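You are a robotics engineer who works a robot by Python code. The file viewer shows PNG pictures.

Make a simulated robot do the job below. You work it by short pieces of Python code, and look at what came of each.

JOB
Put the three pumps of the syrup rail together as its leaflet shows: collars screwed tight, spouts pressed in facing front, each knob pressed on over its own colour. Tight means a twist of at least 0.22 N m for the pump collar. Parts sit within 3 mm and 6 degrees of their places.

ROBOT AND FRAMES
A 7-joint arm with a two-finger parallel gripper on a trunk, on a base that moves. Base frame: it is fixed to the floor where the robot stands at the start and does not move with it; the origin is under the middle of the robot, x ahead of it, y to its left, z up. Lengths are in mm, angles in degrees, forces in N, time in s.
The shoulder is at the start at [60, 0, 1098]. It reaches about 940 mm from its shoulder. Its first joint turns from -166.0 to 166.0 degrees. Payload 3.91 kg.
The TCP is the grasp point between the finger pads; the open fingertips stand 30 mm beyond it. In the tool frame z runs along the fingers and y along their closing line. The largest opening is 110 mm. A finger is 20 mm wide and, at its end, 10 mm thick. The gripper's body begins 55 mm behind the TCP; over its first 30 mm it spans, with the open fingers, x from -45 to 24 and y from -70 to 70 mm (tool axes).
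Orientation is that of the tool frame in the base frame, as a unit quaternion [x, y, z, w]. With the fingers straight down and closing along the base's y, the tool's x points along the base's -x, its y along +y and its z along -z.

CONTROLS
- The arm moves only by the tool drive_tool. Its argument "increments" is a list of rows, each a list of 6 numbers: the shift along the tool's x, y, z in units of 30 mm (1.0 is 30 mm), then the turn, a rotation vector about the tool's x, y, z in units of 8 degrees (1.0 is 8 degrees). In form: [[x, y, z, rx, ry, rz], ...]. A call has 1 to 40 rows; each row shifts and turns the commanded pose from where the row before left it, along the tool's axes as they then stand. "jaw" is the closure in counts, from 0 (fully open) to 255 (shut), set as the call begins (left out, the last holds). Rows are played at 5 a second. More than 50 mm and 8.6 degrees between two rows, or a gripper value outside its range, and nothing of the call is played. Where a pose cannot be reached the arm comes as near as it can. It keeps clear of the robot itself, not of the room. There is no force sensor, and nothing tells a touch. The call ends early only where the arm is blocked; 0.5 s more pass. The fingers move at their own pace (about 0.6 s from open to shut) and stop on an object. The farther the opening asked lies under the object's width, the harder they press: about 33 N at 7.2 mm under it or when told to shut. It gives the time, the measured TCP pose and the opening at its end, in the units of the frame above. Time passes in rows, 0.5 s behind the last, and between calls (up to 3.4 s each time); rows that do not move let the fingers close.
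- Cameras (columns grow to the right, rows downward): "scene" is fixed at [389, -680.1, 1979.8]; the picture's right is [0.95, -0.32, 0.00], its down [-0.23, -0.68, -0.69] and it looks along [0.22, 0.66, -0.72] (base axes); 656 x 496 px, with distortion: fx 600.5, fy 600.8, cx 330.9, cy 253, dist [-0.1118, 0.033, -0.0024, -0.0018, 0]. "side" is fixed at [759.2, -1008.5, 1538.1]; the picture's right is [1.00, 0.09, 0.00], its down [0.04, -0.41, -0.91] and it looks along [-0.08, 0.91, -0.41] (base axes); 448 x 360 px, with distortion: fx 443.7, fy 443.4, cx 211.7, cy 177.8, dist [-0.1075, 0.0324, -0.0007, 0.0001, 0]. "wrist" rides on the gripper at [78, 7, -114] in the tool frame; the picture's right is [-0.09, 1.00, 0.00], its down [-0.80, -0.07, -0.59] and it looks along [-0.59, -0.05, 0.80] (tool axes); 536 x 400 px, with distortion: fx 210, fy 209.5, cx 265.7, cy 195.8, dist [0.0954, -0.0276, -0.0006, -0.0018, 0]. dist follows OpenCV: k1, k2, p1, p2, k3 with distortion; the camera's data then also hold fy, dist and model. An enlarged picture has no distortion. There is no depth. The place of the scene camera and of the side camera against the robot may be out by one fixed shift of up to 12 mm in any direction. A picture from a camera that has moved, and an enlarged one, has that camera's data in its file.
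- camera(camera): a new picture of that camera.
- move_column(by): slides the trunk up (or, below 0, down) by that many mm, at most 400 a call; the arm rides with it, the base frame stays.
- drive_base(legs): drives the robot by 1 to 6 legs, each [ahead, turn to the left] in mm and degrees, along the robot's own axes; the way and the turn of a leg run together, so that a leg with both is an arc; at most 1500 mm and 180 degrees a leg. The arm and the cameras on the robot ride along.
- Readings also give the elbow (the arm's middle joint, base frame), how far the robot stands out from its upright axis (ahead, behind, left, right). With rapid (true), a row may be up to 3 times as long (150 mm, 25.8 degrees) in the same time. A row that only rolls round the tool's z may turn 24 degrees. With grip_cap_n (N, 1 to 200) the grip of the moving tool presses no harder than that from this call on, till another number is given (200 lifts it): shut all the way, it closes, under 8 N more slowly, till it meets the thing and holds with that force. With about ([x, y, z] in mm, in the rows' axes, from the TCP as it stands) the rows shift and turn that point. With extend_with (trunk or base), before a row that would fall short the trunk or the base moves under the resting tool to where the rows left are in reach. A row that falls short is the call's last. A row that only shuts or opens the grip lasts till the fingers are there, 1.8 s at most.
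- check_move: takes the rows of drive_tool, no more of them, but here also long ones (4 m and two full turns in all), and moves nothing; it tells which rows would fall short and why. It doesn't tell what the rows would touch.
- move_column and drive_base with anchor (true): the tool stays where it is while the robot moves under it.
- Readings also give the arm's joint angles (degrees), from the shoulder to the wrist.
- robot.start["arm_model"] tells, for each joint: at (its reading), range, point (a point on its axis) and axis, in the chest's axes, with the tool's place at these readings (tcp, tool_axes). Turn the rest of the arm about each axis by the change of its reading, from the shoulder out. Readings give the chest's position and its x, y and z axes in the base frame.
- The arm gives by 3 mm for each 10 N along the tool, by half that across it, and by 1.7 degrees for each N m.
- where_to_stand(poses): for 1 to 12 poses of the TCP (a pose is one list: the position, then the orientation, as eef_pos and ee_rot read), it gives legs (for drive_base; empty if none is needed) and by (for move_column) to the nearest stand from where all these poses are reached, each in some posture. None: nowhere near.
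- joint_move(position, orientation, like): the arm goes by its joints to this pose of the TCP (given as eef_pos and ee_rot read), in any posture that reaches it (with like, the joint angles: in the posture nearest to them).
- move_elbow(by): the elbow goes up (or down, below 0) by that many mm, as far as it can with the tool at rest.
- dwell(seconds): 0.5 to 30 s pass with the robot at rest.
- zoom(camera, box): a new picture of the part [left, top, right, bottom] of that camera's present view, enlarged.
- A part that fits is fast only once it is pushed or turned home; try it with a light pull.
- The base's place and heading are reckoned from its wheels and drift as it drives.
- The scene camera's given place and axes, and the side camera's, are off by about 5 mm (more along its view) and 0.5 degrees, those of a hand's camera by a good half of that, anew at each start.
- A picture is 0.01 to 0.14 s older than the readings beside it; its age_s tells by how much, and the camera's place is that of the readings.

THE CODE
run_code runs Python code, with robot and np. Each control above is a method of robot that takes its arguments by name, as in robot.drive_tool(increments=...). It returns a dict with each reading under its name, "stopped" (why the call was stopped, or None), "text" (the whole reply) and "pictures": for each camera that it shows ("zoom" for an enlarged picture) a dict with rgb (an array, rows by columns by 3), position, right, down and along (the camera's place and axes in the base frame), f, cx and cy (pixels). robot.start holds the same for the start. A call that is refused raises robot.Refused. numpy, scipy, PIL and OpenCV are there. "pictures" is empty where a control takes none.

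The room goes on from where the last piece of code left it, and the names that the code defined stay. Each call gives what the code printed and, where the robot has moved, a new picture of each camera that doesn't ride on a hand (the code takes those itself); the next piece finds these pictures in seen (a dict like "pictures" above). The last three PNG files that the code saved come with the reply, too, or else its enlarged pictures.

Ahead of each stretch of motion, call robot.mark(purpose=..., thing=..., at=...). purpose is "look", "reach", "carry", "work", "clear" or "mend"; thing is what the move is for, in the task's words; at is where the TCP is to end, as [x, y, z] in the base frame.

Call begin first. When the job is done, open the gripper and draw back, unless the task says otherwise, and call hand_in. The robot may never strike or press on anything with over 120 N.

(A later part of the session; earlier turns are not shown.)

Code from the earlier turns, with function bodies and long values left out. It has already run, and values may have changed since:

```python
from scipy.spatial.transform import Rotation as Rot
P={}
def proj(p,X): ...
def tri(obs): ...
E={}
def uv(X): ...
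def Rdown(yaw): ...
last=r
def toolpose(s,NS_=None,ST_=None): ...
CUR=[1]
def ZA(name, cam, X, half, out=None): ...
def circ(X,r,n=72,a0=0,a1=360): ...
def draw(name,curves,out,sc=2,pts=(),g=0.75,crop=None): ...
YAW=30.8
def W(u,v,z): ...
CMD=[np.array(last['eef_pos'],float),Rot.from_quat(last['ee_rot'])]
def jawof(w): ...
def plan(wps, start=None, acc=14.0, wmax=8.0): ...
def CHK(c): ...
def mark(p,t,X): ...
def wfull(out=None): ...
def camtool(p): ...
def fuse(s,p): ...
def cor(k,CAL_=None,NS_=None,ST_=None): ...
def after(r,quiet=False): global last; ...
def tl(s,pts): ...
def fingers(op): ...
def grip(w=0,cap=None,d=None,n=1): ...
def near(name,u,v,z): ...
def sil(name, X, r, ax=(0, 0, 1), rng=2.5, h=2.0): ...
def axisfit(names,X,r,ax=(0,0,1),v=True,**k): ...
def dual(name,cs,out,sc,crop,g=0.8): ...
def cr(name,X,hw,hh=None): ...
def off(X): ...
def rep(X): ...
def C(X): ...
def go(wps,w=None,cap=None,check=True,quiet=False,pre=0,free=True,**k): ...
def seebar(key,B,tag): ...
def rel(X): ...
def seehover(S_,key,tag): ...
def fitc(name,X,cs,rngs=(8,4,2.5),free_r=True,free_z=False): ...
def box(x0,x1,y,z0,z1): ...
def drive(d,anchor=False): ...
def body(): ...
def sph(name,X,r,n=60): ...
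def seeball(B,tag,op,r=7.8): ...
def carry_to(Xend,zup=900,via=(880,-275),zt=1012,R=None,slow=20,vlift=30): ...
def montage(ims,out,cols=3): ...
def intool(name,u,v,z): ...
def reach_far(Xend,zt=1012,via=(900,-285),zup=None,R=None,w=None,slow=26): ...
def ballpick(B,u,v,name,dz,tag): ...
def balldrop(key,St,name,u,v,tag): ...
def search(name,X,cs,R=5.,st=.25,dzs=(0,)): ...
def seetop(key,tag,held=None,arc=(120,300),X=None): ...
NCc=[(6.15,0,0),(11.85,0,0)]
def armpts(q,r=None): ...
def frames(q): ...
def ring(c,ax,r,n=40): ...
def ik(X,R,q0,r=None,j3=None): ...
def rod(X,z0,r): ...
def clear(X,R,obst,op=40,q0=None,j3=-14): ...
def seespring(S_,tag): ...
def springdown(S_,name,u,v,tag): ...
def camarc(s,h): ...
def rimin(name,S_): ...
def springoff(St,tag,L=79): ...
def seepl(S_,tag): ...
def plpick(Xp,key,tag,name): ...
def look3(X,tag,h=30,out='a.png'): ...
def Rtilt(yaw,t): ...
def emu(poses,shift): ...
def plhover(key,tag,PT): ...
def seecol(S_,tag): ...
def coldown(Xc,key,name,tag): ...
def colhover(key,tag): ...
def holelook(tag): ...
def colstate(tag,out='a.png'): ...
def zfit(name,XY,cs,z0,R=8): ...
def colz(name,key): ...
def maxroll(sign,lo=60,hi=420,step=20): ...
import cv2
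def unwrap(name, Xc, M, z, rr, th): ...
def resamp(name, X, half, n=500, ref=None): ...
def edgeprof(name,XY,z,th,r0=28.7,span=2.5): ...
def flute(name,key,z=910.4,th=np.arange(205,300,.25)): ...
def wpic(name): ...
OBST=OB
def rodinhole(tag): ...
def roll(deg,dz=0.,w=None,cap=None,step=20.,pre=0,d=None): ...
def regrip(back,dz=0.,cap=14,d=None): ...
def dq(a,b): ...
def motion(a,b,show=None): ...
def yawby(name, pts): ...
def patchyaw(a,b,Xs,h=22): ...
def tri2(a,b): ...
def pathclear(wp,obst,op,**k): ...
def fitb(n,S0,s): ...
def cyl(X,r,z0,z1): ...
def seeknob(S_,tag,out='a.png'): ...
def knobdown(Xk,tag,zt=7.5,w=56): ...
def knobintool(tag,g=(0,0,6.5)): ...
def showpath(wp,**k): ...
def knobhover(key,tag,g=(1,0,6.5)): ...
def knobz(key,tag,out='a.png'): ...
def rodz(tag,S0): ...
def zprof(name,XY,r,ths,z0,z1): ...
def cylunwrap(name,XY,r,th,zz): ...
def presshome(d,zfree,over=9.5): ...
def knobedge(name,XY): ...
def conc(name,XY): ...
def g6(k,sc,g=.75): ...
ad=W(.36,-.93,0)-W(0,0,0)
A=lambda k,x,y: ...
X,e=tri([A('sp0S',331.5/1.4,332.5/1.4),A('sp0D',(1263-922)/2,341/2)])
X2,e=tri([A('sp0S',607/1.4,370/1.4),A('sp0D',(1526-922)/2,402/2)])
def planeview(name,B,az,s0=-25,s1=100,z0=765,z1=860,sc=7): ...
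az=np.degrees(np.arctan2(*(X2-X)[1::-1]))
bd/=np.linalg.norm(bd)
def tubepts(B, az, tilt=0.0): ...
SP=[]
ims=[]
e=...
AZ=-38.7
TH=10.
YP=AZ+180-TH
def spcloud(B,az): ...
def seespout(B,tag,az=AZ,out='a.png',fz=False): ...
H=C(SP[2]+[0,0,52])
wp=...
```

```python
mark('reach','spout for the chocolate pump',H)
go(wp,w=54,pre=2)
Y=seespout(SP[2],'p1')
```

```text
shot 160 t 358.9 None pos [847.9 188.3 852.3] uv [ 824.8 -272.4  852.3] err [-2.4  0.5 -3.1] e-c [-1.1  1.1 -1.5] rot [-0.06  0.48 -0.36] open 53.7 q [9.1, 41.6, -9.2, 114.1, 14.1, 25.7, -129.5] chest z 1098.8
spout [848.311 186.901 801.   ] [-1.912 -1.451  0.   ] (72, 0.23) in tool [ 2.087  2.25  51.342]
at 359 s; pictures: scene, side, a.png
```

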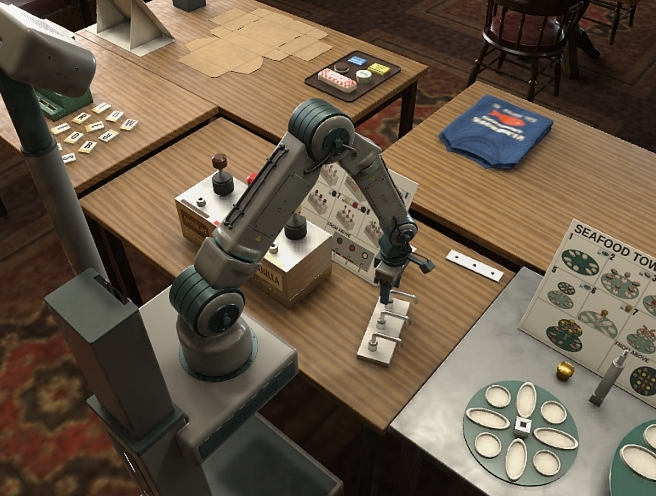

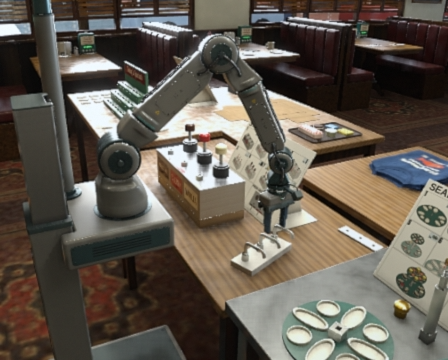

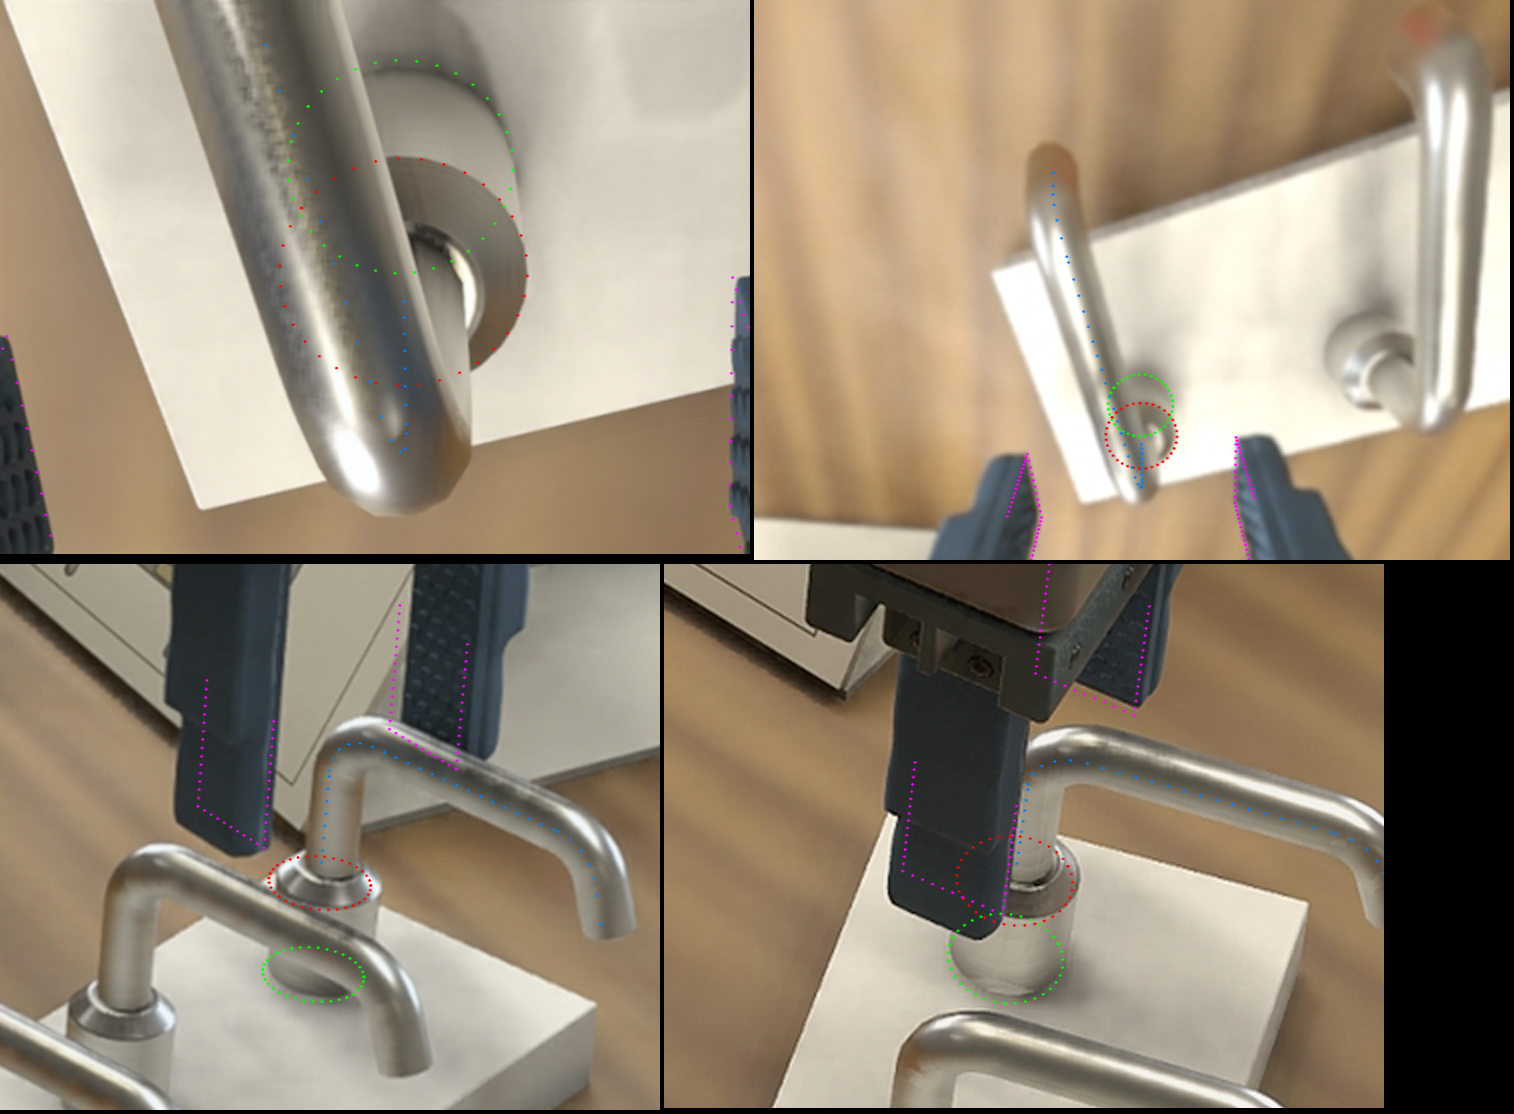

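```python
def spoutdown(Y,tag,zt=11.8,w=36):
    T,M=toolpose(CUR[0]);st=M.T@(Y-T)
    G=CMD[0]+CMD[1].apply([st[0]*.8,st[1]*.8,st[2]-zt])
    go([(G+[0,0,24],None,12,5),(G,None,12)],w=w)
    Yw=seespout(Y,tag);T,M=toolpose(CUR[0]);return M.T@(Yw-T)
mark('reach','spout for the chocolate pump',C(SP[2]+[0,0,12]))
st=spoutdown(Y,'p2');print(st)
```

```text
shot 161 t 360.2 None pos [849.1 184.8 812.9] uv [ 823.9 -276.   812.9] err [-1.1 -0.7 -3. ] e-c [-1.3 -0.3  0.3] rot [ 0.01  0.36 -0.34] open 35.7 q [11.2, 46.7, -7.1, 113.3, 14.4, 21.2, -130.3] chest z 1098.8
spout [849.824 186.87  801.   ] [ 1.513 -0.031  0.   ] (64, 0.2) in tool [-0.523 -0.059 11.943]
[-0.523 -0.059 11.943]
at 360 s; pictures: scene, side, a.png
```

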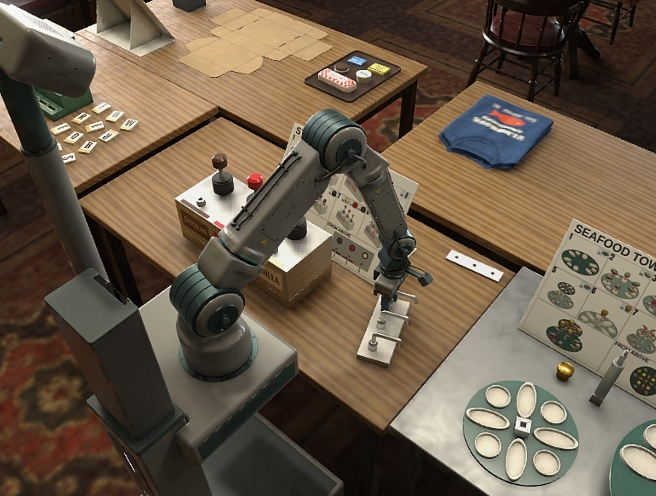

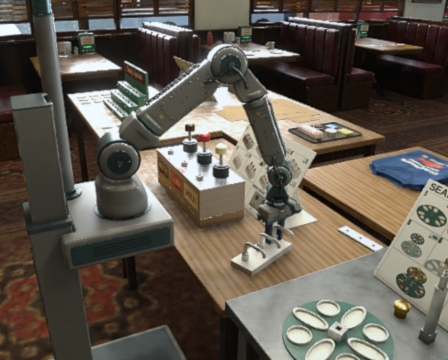

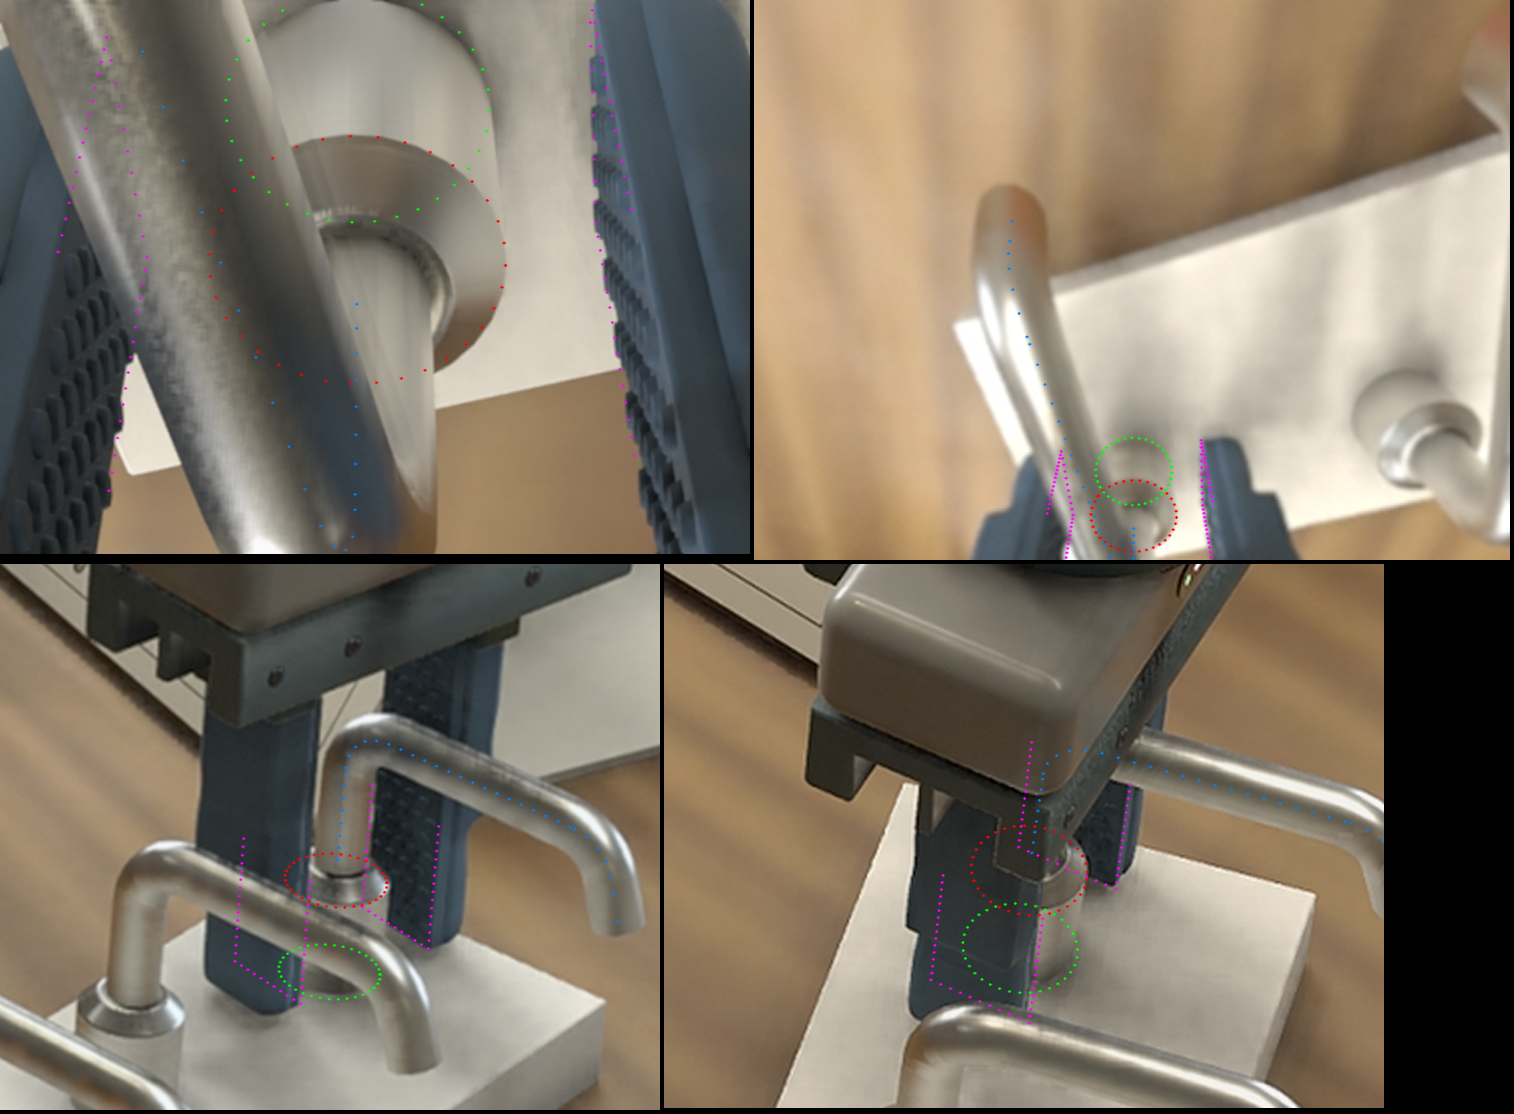

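```python
op=grip(0,cap=200,n=1);assert 17<op<23
T,M=toolpose(CUR[0]);Y=seespout(T+M@[st[0],0,st[2]],'p3');sp_t=M.T@(Y-T)
YQ=YAW-TH
HN=C(E['nipC']+[0,0,62])+[-1,0,2];print(HN,E['nipC'],NCc)
wp=[(CMD[0]+[0,0,62],None,18,20),(C(W(740,-190,985)),Rdown(YAW+62),42,70),(C(W(680,0,1020)),Rdown(YAW+22),42,70),(HN+[0,0,22],Rdown(YQ),36,16),(HN,None,14)]
OBST['SP']=np.vstack([spcloud(B,AZ) for B in SP[:2]])
def heldclear(wp,obst,pts,**k):
    rows,_=plan(wp,**k);X,R=CMD[0].copy(),CMD[1];worst={}
    from scipy.spatial import cKDTree
    tr={k:cKDTree(v) for k,v in obst.items()}
    for r in rows:
        X=X+R.apply(np.array(r[:3])*30);R=R*Rot.from_rotvec(np.radians(np.array(r[3:])*8));Q=X+R.apply(pts)
        for k in tr:
            d=tr[k].query(Q)[0].min()
            if k not in worst or d<worst[k][0]: worst[k]=(round(d),np.round(uv(X)).tolist())
    print('held',worst);return min(v[0] for v in worst.values())
HELD=(np.vstack([spcloud(Y,AZ),cyl(Y,5,Y[2]-42,Y[2]-22)])-T)@M
OBST['NIP']=np.vstack([cyl(E['nip'+k],12,908,927) for k in 'CRV'])
pathclear(wp,OBST,22);heldclear(wp,OBST,HELD);o=showpath(wp)
```

```text
shot 162 t 360.7 None pos [849.1 184.8 812.9] uv [ 824.  -276.   812.9] err [-1.  -0.7 -3. ] e-c [-1.2 -0.4  0.2] rot [ 0.02  0.35 -0.33] open 20.7 q [11.2, 46.7, -7.1, 113.3, 14.4, 21.2, -130.3] chest z 1098.8
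spout [849.61  186.77  800.949] [-0.234 -0.071  0.   ] (58, 0.15) in tool [-0.624  0.223 11.945]
[457.175 581.566 990.328] [458.557 581.799 925.739] [(6.15, 0, 0), (11.85, 0, 0)]
24 {'LF': ('fing', 73, array([ 825., -276.,  830.])), 'RAIL': ('fing', 52, array([690., 265., 990.])), 'RODS': ('box', 48, array([690., 265., 990.])), 'STEEL': ('cam', 164, array([ 825., -276.,  830.])), 'SP': ('fing', 30, array([ 825., -276.,  830.])), 'COL': ('fing', 43, array([690., 265., 990.])), 'KN': ('box', 31, array([690., 265., 990.])), 'NIP': ('fing', 34, array([690., 265., 990.]))} [-59.  30.  -7. 103.   5.  47.  59.] every row is in reach
held {'LF': (86, [825.0, -276.0, 830.0]), 'RAIL': (28, [690.0, 265.0, 990.0]), 'RODS': (66, [690.0, 265.0, 990.0]), 'STEEL': (143, [825.0, -276.0, 830.0]), 'SP': (47, [825.0, -276.0, 830.0]), 'COL': (43, [690.0, 265.0, 990.0]), 'KN': (52, [690.0, 265.0, 1001.0]), 'NIP': (12, [690.0, 265.0, 990.0])}
[[825, -276, 830], [825, -276, 848], [825, -276, 865], [821, -272, 880], [810, -261, 897], [794, -245, 918], [776, -227, 940], [760, -208, 960], [745, -186, 976], [730, -157, 990], [718, -122, 999], [706, -85, 1005], [695, -48, 1011], [687, -10, 1016], [683, 25, 1018], [682, 59, 1018], [683, 94, 1017], [685, 129, 1016], [686, 164, 1015], [688, 199, 1014], [689, 233, 1013], [690, 258, 1012], [690, 265, 1001], [690, 265, 990]]
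at 361 s; pictures: scene, side, a.png
```

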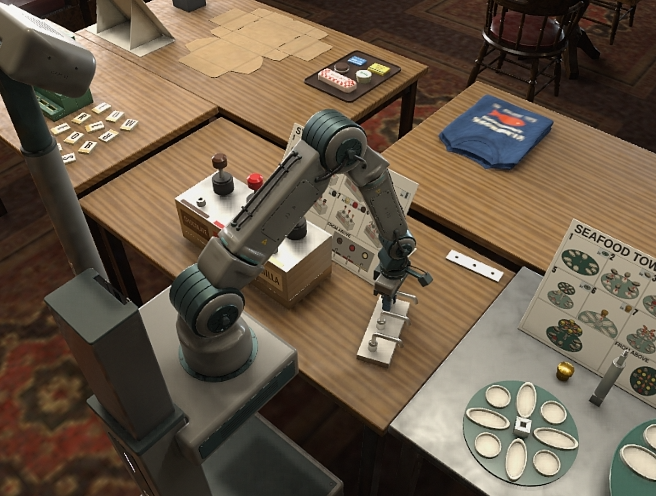

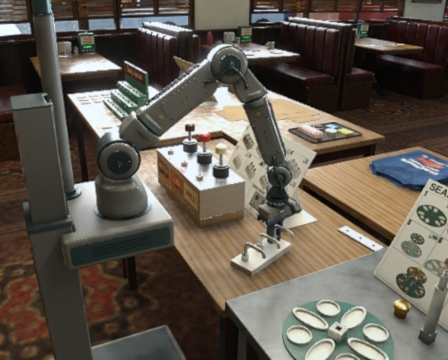

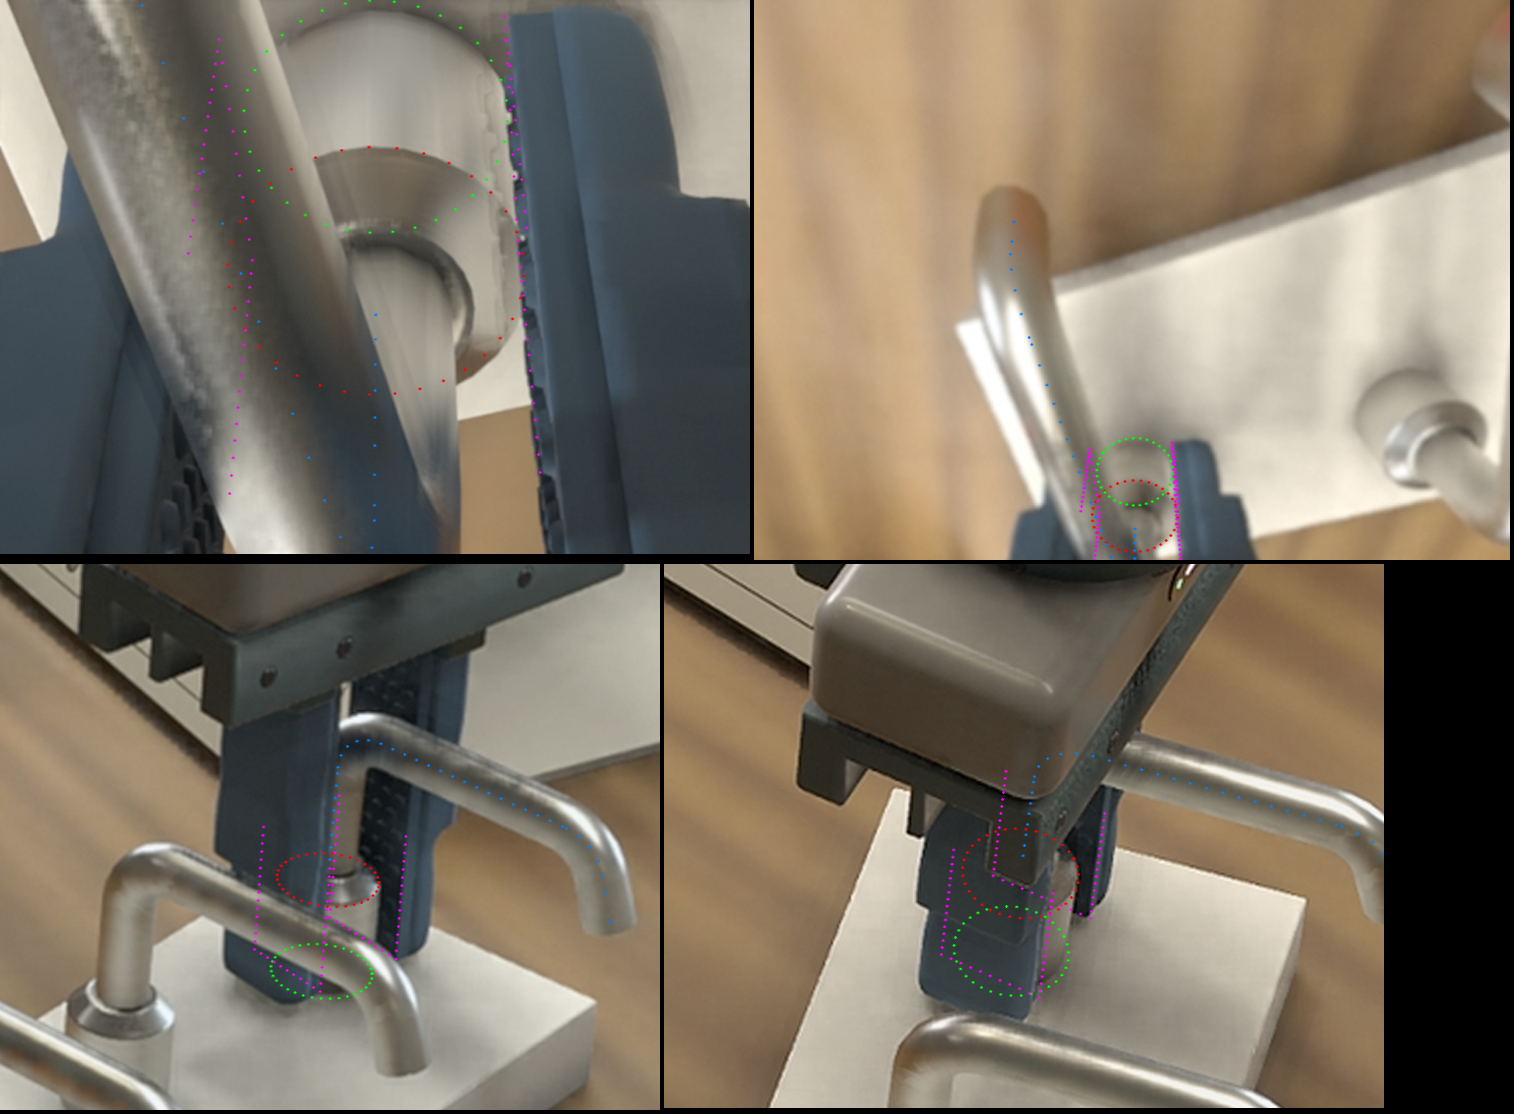

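```python
mark('carry','spout for the chocolate pump',HN)
go([(CMD[0]+[0,0,20],None,8,2),(CMD[0]+[0,0,46],None,16)])
T,M=toolpose(CUR[0]);B=T+M@sp_t;ZA('p4d','side',B-[0,0,20],55);ZA('p4s','scene',B-[0,0,20],55)
montage([planeview('p4d',B,5,-45,80,765,905,6),planeview('p4s',B,-18,-45,80,765,905,6)],'a.png',2);print(B)
```

```text
shot 163 t 362.2 None pos [849.3 184.  858.7] uv [ 823.8 -276.8  858.7] err [-0.8 -1.5 -3.2] e-c [-0.1  1.5 -0.6] rot [ 0.04  0.41 -0.33] open 20.7 q [9.2, 40.6, -9.6, 114.4, 14.2, 26.5, -130.0] chest z 1096.3
[849.835 185.967 846.772]
at 362 s; pictures: scene, side, a.png
```

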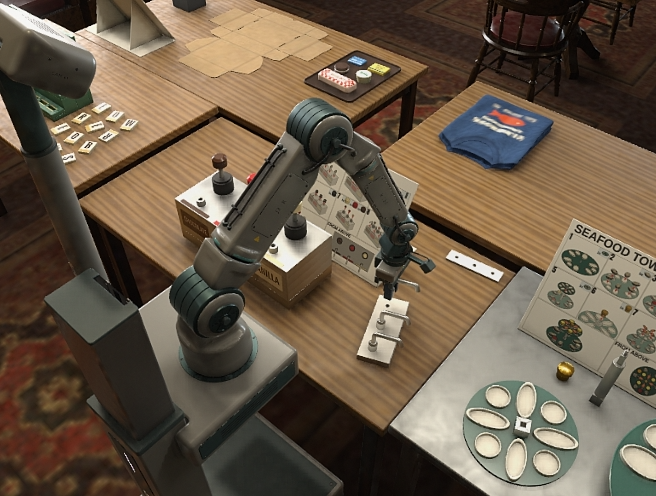

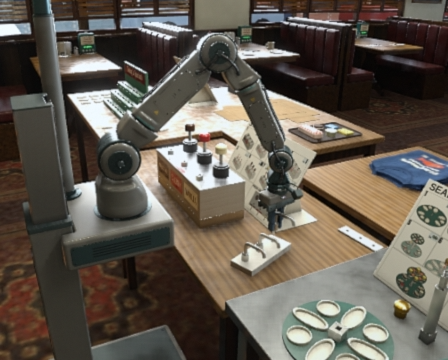

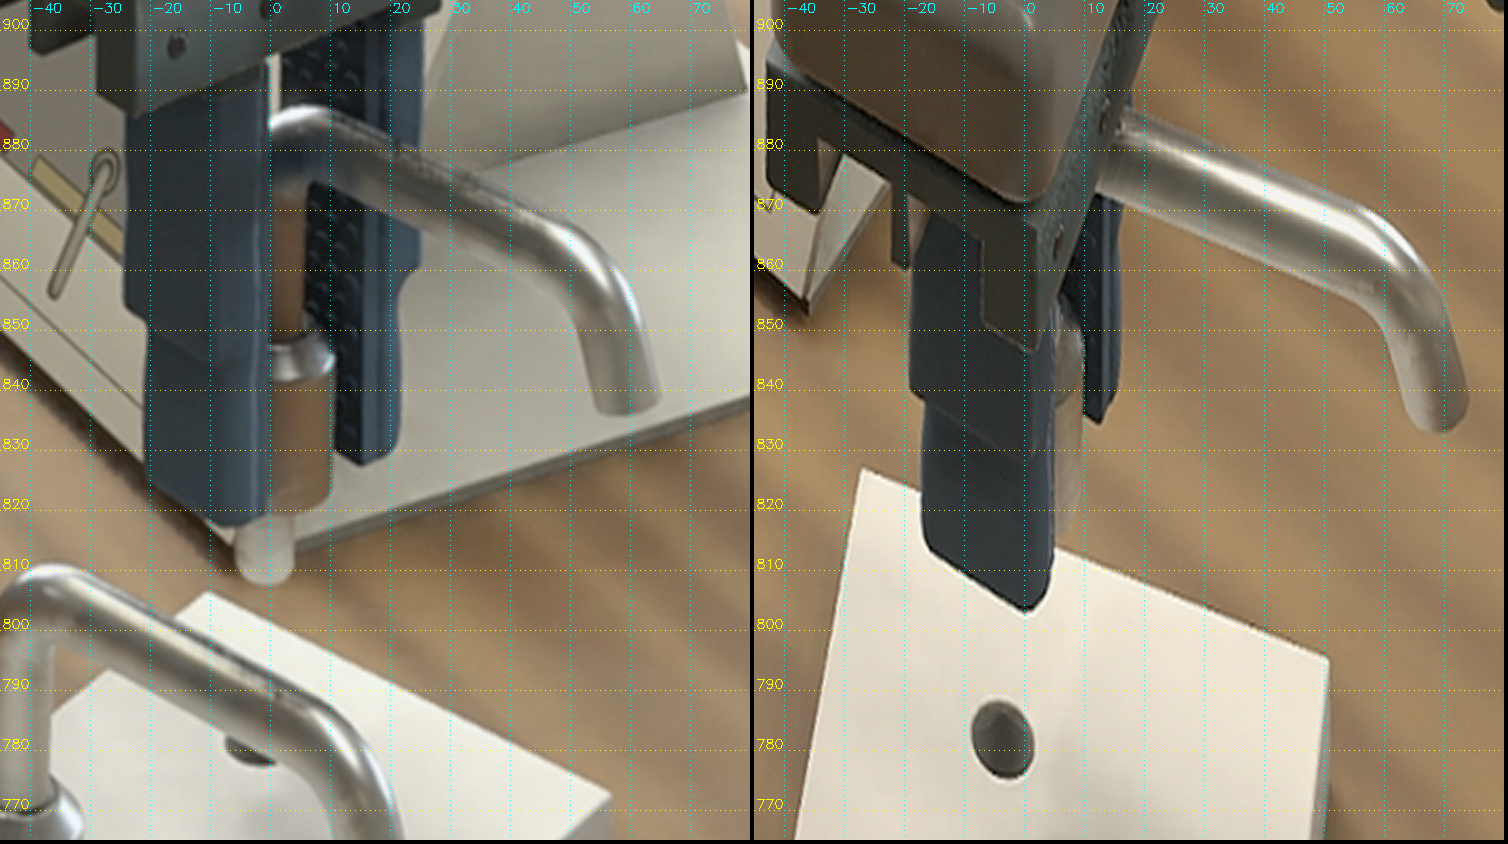

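```python
ZA('spS3','scene',W(765,-325,815),105);ZA('spD3','side',W(765,-325,815),115)
Xm=W(765,-320,790)
ims=[]
for a,b in(('spS2','spS3'),('spD2','spD3')):
    A_,B_=[resamp(k,Xm,115,900).mean(2) for k in(a,b)];ims.append(np.clip(np.stack([A_,B_,B_],-1)*1.1,0,255).astype(np.uint8))
montage(ims,'a.png',2)
```

```text
at 362 s; pictures: a.png
```

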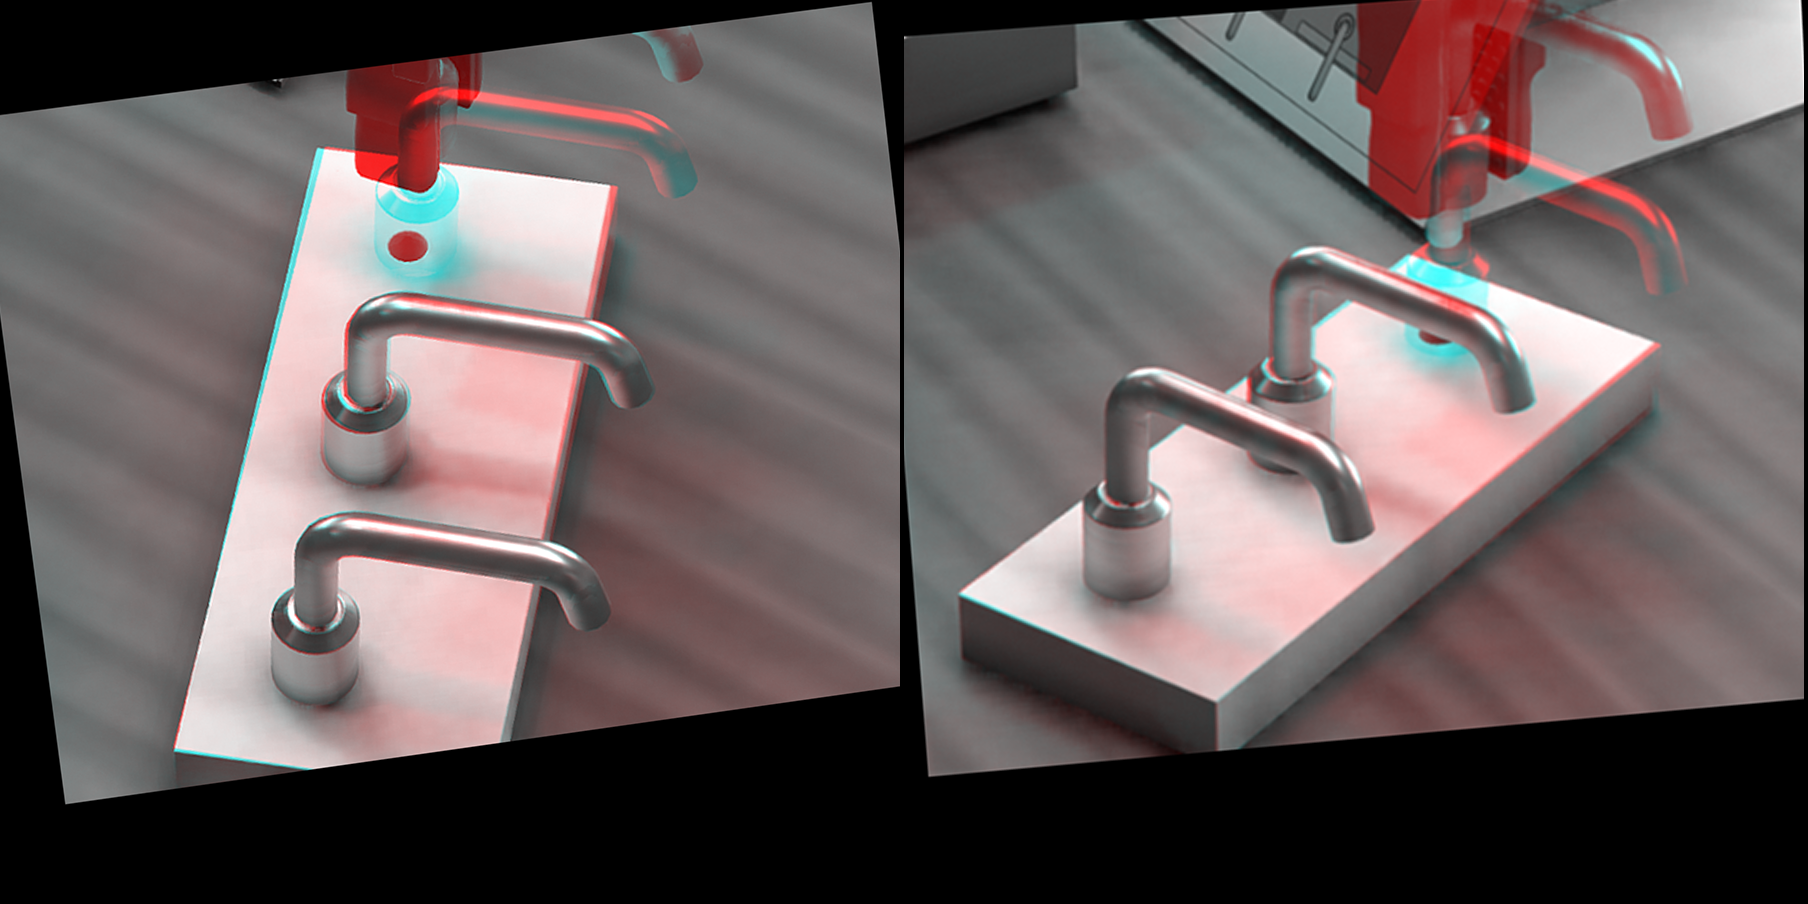

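```python
HN=HN+[0,0,-4]
wp=[(CMD[0]+[0,0,18],None,24,9),(C(W(740,-190,985)),Rdown(YAW+62),42,70),(C(W(680,0,1020)),Rdown(YAW+22),42,70),(HN+[0,0,24],Rdown(YQ),36,16),(HN,None,14)]
assert pathclear(wp,OBST,22)>20 and heldclear(wp,OBST,HELD)>6
mark('carry','spout for the chocolate pump',HN)
go(wp)
def spouthover(key,tag,g):
    T,M=toolpose(CUR[0]);B0=T+M@np.array(g);n=tag+'k';ZA(n,'wrist',B0,26);cs=[(10.6,0,0,*camarc(CUR[0],125))]
    B=fitc(n,search(n,B0,cs,R=2,st=.25),cs,rngs=(3,2),free_r=False)[0];print('rim in tool',M.T@(B-T))
    S0=E['nip'+key];n=tag+'w';ZA(n,'wrist',S0,22);a0,a1=camarc(CUR[0],80);cs=[(11.85,0,0,a0,a1),(6.15,0,0,*camarc(CUR[0],55))]
    a=fitc(n,search(n,S0,cs,R=5,st=.25),cs,rngs=(4,3,2),free_r=False);N=a[0];tip=B+M@[0,0,37.3]
    print('nipple',N,a[2],'in tool',M.T@(N-T),'tip - nipple (world)',tip-N,'(tool)',M.T@(tip-N))
    ZA(tag+'d','side',S0+[0,0,15],40);ZA(tag+'s','scene',S0+[0,0,15],40)
    cs=[circ(N,11.85,36),circ(N,6.15,24),circ(tip,4.,18),circ(B+M@[0,0,22.3],10.6,36)]
    montage([draw(n,cs,None,sc=1.4,g=.9),planeview(tag+'d',S0,6,-32,32,900,975,8),planeview(tag+'s',S0,-6,-32,32,900,975,8)],'a.png',3)
    return tip,N
tip,N=spouthover('C','p5',sp_t)
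```

```text
21 {'LF': ('fing', 88, array([ 825., -275.,  877.])), 'RAIL': ('fing', 48, array([690., 265., 986.])), 'RODS': ('box', 45, array([690., 265., 986.])), 'STEEL': ('fing', 197, array([ 825., -275.,  877.])), 'SP': ('fing', 36, array([ 825., -275.,  877.])), 'COL': ('fing', 43, array([690., 265., 986.])), 'KN': ('box', 28, array([690., 265., 986.])), 'NIP': ('fing', 30, array([690., 265., 986.]))} [-61.  31. -10. 103.   7.  47.  57.] every row is in reach
held {'LF': (100, [825.0, -275.0, 877.0]), 'RAIL': (24, [690.0, 265.0, 986.0]), 'RODS': (66, [690.0, 265.0, 986.0]), 'STEEL': (159, [825.0, -275.0, 877.0]), 'SP': (53, [825.0, -275.0, 877.0]), 'COL': (43, [690.0, 265.0, 986.0]), 'KN': (52, [690.0, 259.0, 1010.0]), 'NIP': (9, [690.0, 265.0, 986.0])}
shot 164 t 366.9 None pos [458.2 582.5 985.3] uv [691.8 265.7 985.3] err [ 1.   0.9 -1. ] e-c [-0.6  0.7 -0.2] rot [-0.1  0.  -0.2] open 20.7 q [-71.2, 32.8, -23.1, 102.8, 16.7, 47.9, 49.6] chest z 1097.8
rim in tool [-0.957  0.854 11.944]
nipple [459.009 578.83  925.739] (165, 0.04) in tool [-0.102 -3.75  59.56 ] tip - nipple (world) [-0.839  4.625 10.308] (tool) [ -0.856   4.604 -10.316]
at 367 s; pictures: scene, side, a.png
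```

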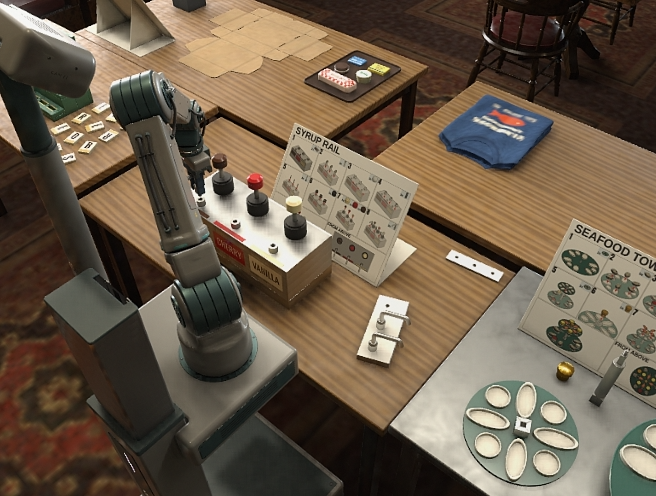

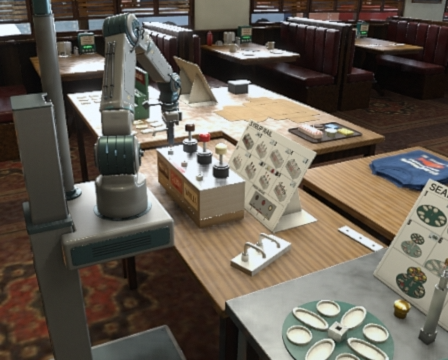

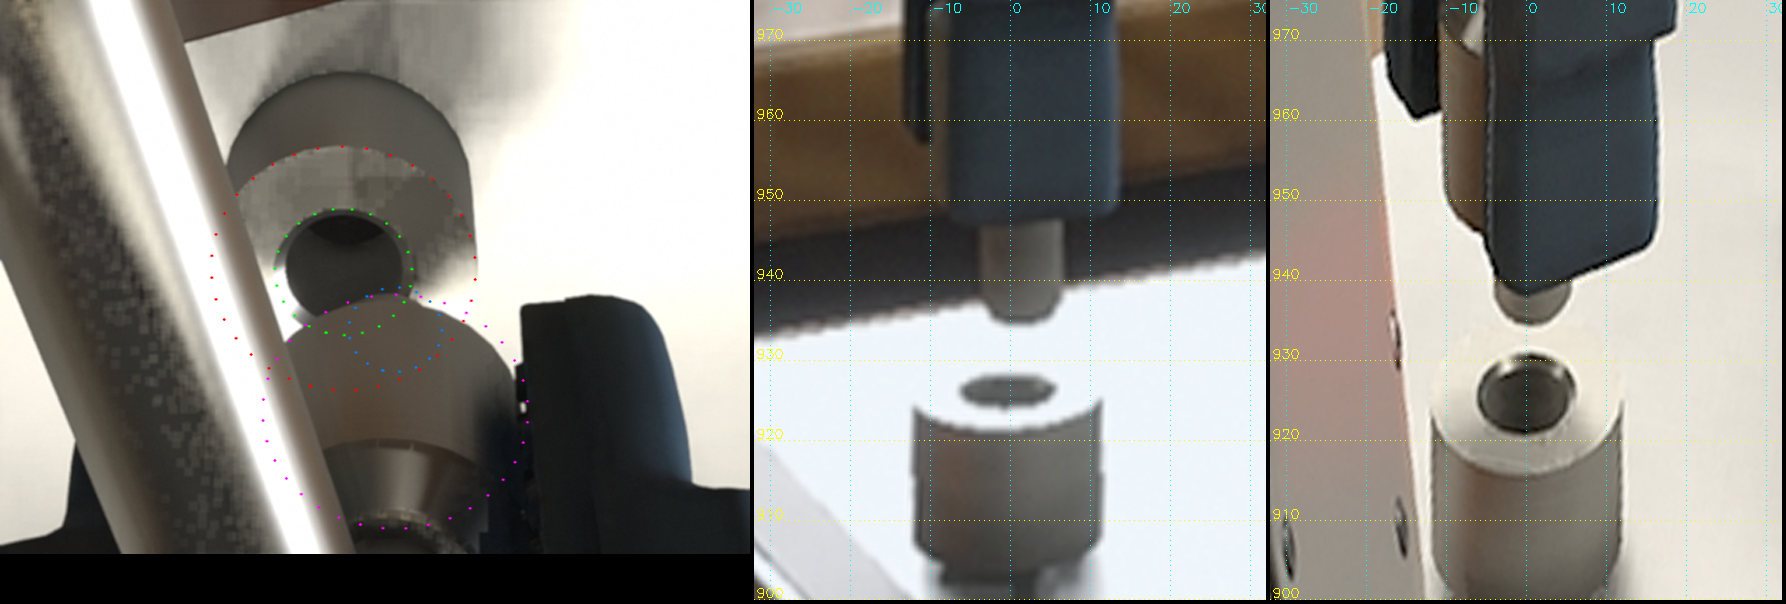

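```python
T,M=toolpose(CUR[0]);B=T+M@[-.9,.15,11.9]
ZA('p6d','side',B+W(-30,0,0)-W(0,0,0),62);ZA('p6s','scene',B+W(-30,0,0)-W(0,0,0),62)
Bf=E['nipC']+[.6,4.3,48]
def spoutview(tag,Bf,az,z0=915,z1=1030):
    return [planeview(tag+c,Bf,az-180,-85,25,z0,z1,7) for c in'ds']
f=wfull()
montage(spoutview('p6',Bf,YAW+180)+[draw(f,[tubepts(B,YAW+180,0),tubepts(B,YAW+180,2.5)],None,sc=3.5,crop=[160,30,340,260],g=.8)],'a.png',3)
```

```text
at 367 s; pictures: a.png
```

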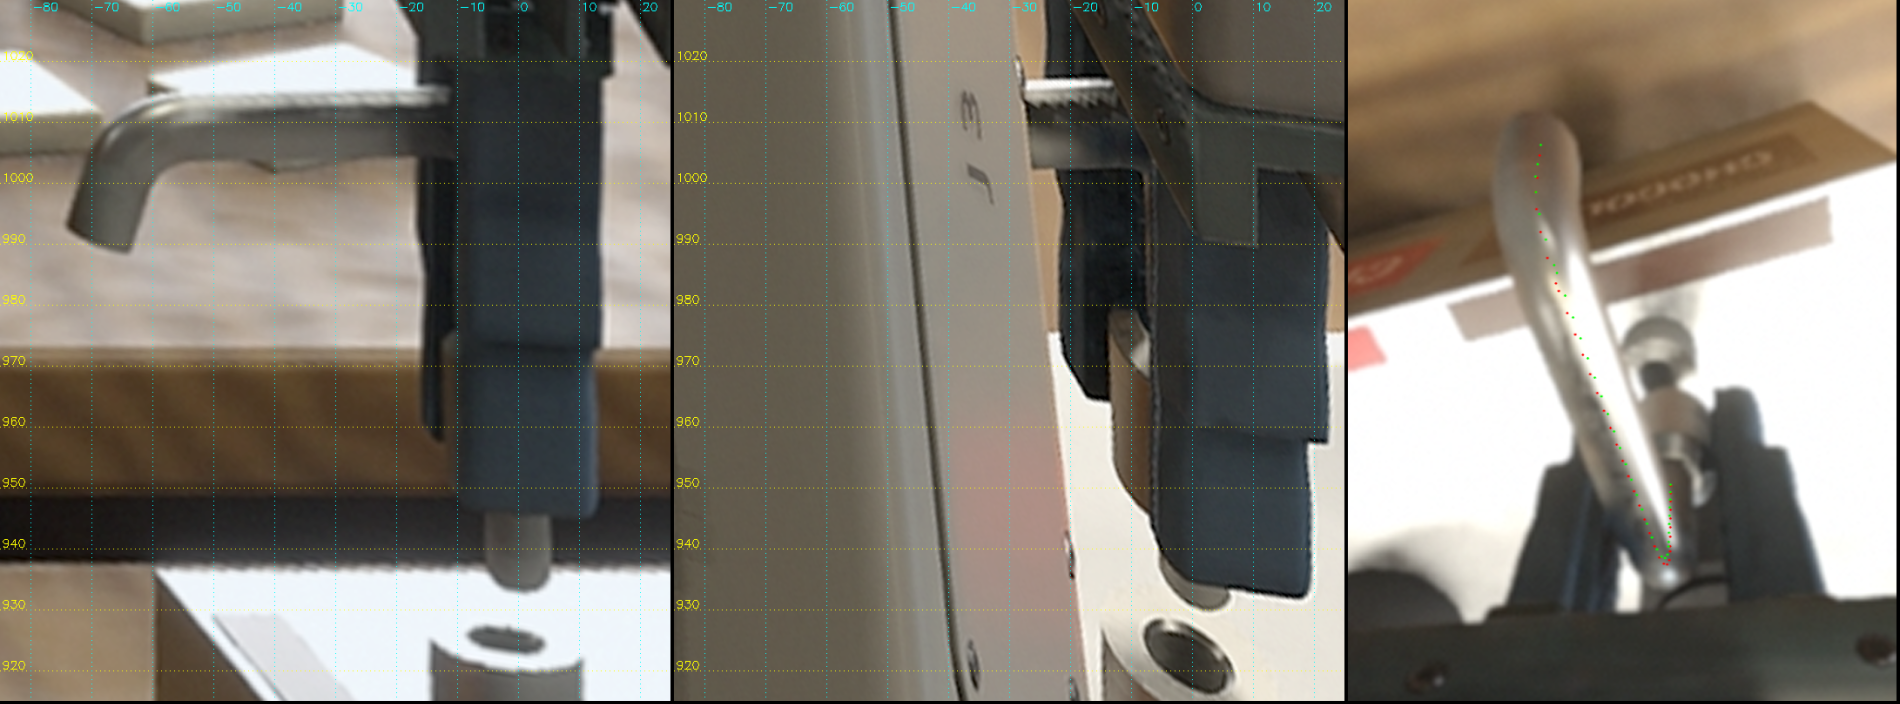

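```python
vax=W(0,1,0)-W(0,0,0);uax=W(1,0,0)-W(0,0,0)
G=CMD[0]+[-.1,-3.7,-6];Rg=Rot.from_rotvec(np.radians(1.0)*vax)*CMD[1]
mark('carry','spout for the chocolate pump',G)
go([(G,Rg,5)])
def spouthover(key,tag,g,lean=0.):
    T,M=toolpose(CUR[0]);B=T+M@np.array(g)
    S0=E['nip'+key];n=tag+'w';ZA(n,'wrist',S0,22);cs=[(11.85,0,0,*camarc(CUR[0],70)),(6.15,0,0,*camarc(CUR[0],45))]
    a=fitc(n,search(n,S0,cs,R=5,st=.25),cs,rngs=(4,3,2),free_r=False);N=a[0];tip=B+M@[-np.radians(lean)*37.3,0,37.3]
    print('nipple',N,a[2],'in tool',M.T@(N-T),'tip - nipple (world)',tip-N,'(tool)',M.T@(tip-N))
    ZA(tag+'d','side',S0+[0,0,15],40);ZA(tag+'s','scene',S0+[0,0,15],40)
    cs=[circ(N,11.85,36),circ(N,6.15,24),circ(tip+[0,0,1.3],5.1,24),circ(B+M@[-np.radians(lean)*22.3,0,22.3],10.6,36)]
    az=[np.degrees(np.arctan2(*(S0-cor(tag+c)['position'])[1::-1]))-90 for c in 'ds'];print('view normals',np.round(az,1))
    montage([draw(n,cs,None,sc=1.4,g=.9),planeview(tag+'d',S0,az[0],-22,22,910,958,12),planeview(tag+'s',S0,az[1],-22,22,910,958,12)],'a.png',3)
    return tip,N
tip,N=spouthover('C','p7',[-.9,.15,11.9],1.3)
```

```text
shot 165 t 367.6 None pos [458.1 576.7 979. ] uv [688.8 260.9 979. ] err [ 1.  -1.1 -1.3] e-c [-1.7 -0.7  0.5] rot [ 0.15  0.06 -0.15] open 20.7 q [-70.4, 32.7, -22.4, 104.0, 17.5, 47.2, 48.6] chest z 1097.8
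nipple [458.544 579.055 925.739] (152, 0.03) in tool [-2.766  1.866 53.245] tip - nipple (world) [-0.275 -1.941  4.063] (tool) [ 1.02  -1.716 -4.045]
view normals [10.6 -3.2]
at 368 s; pictures: scene, side, a.png
```

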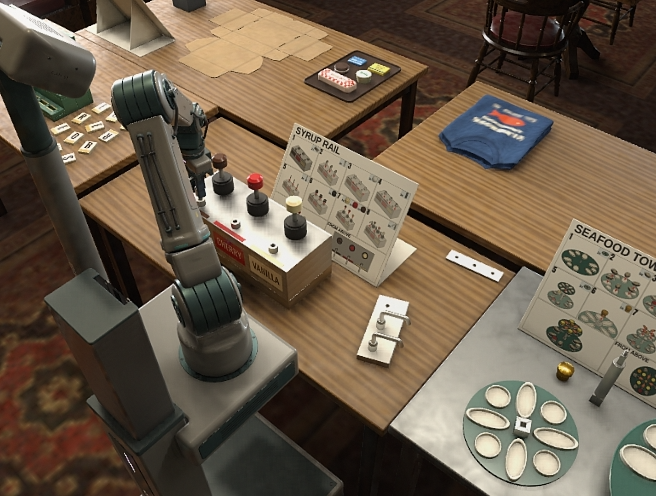

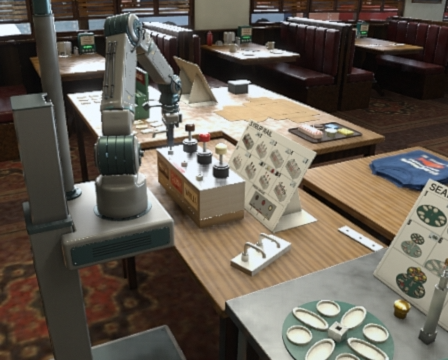

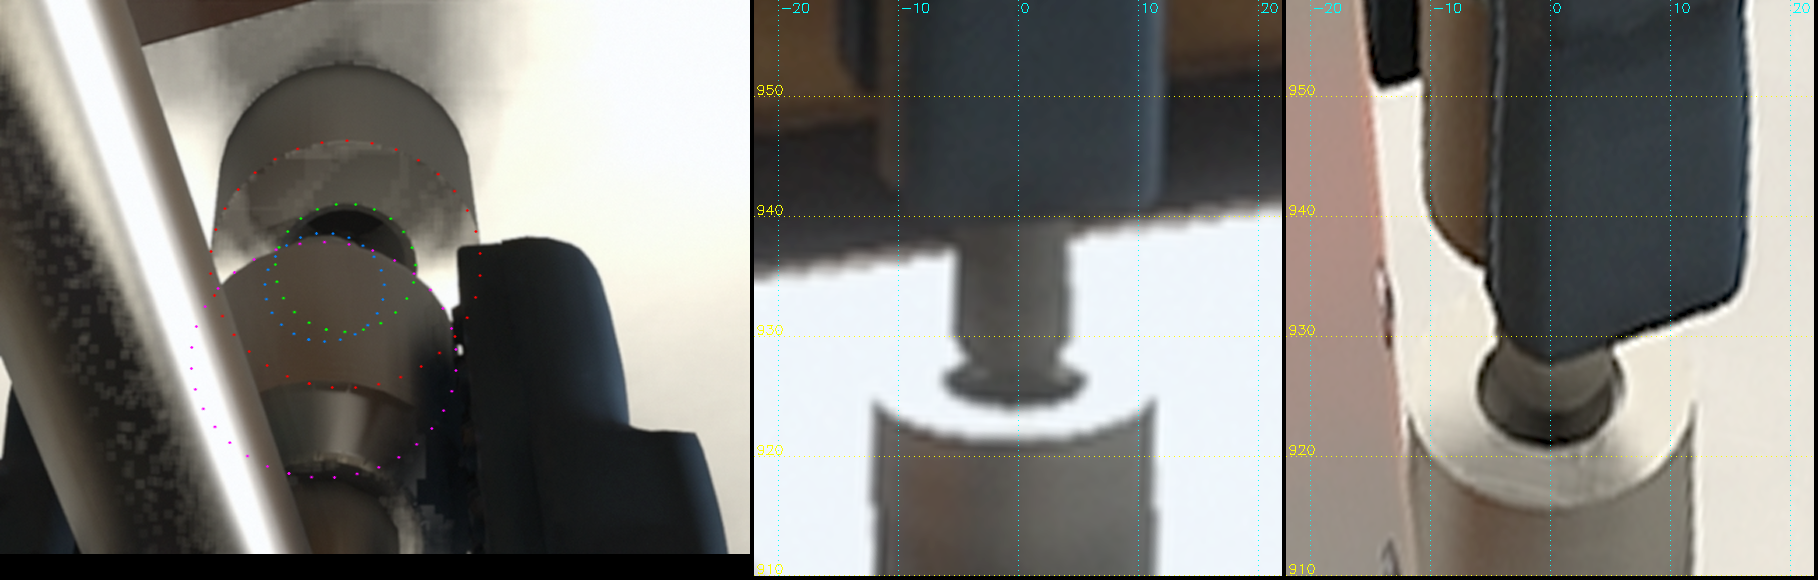

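```python
def spoutz(key,tag,out='a.png'):
    S0=E['nip'+key];ZA(tag+'d','side',S0+[0,0,25]-uax*25,60);ZA(tag+'s','scene',S0+[0,0,25]-uax*25,60);ZA(tag+'w','wrist',S0+[0,0,10],24)
    az=[np.degrees(np.arctan2(*(S0-cor(tag+c)['position'])[1::-1]))-90 for c in 'ds']
    montage([planeview(tag+'d',S0,az[0],-22,22,910,958,12),planeview(tag+'d',S0,YAW,-82,22,915,1005,6.4),draw(tag+'w',[],None,sc=1.3,g=.7)],out,3)
A_=CMD[0]+[-.1,.7,-1];G=A_+[0,0,-19.5]
mark('work','spout of the chocolate pump',[458.3,578.3,960])
go([(A_,None,2,0),(G,None,6)],free=False)
spoutz('C','p8')
```

```text
shot 166 t 368.9 None pos [457.2 579.  960.6] uv [689.2 263.3 960.6] err [0.2 0.5 0.8] e-c [-1.7  2.3 -1.6] rot [ 0.15  0.04 -0.19] open 20.7 q [-69.6, 34.7, -21.5, 104.1, 18.5, 45.1, 47.9] chest z 1097.9
at 369 s; pictures: scene, side, a.png
```

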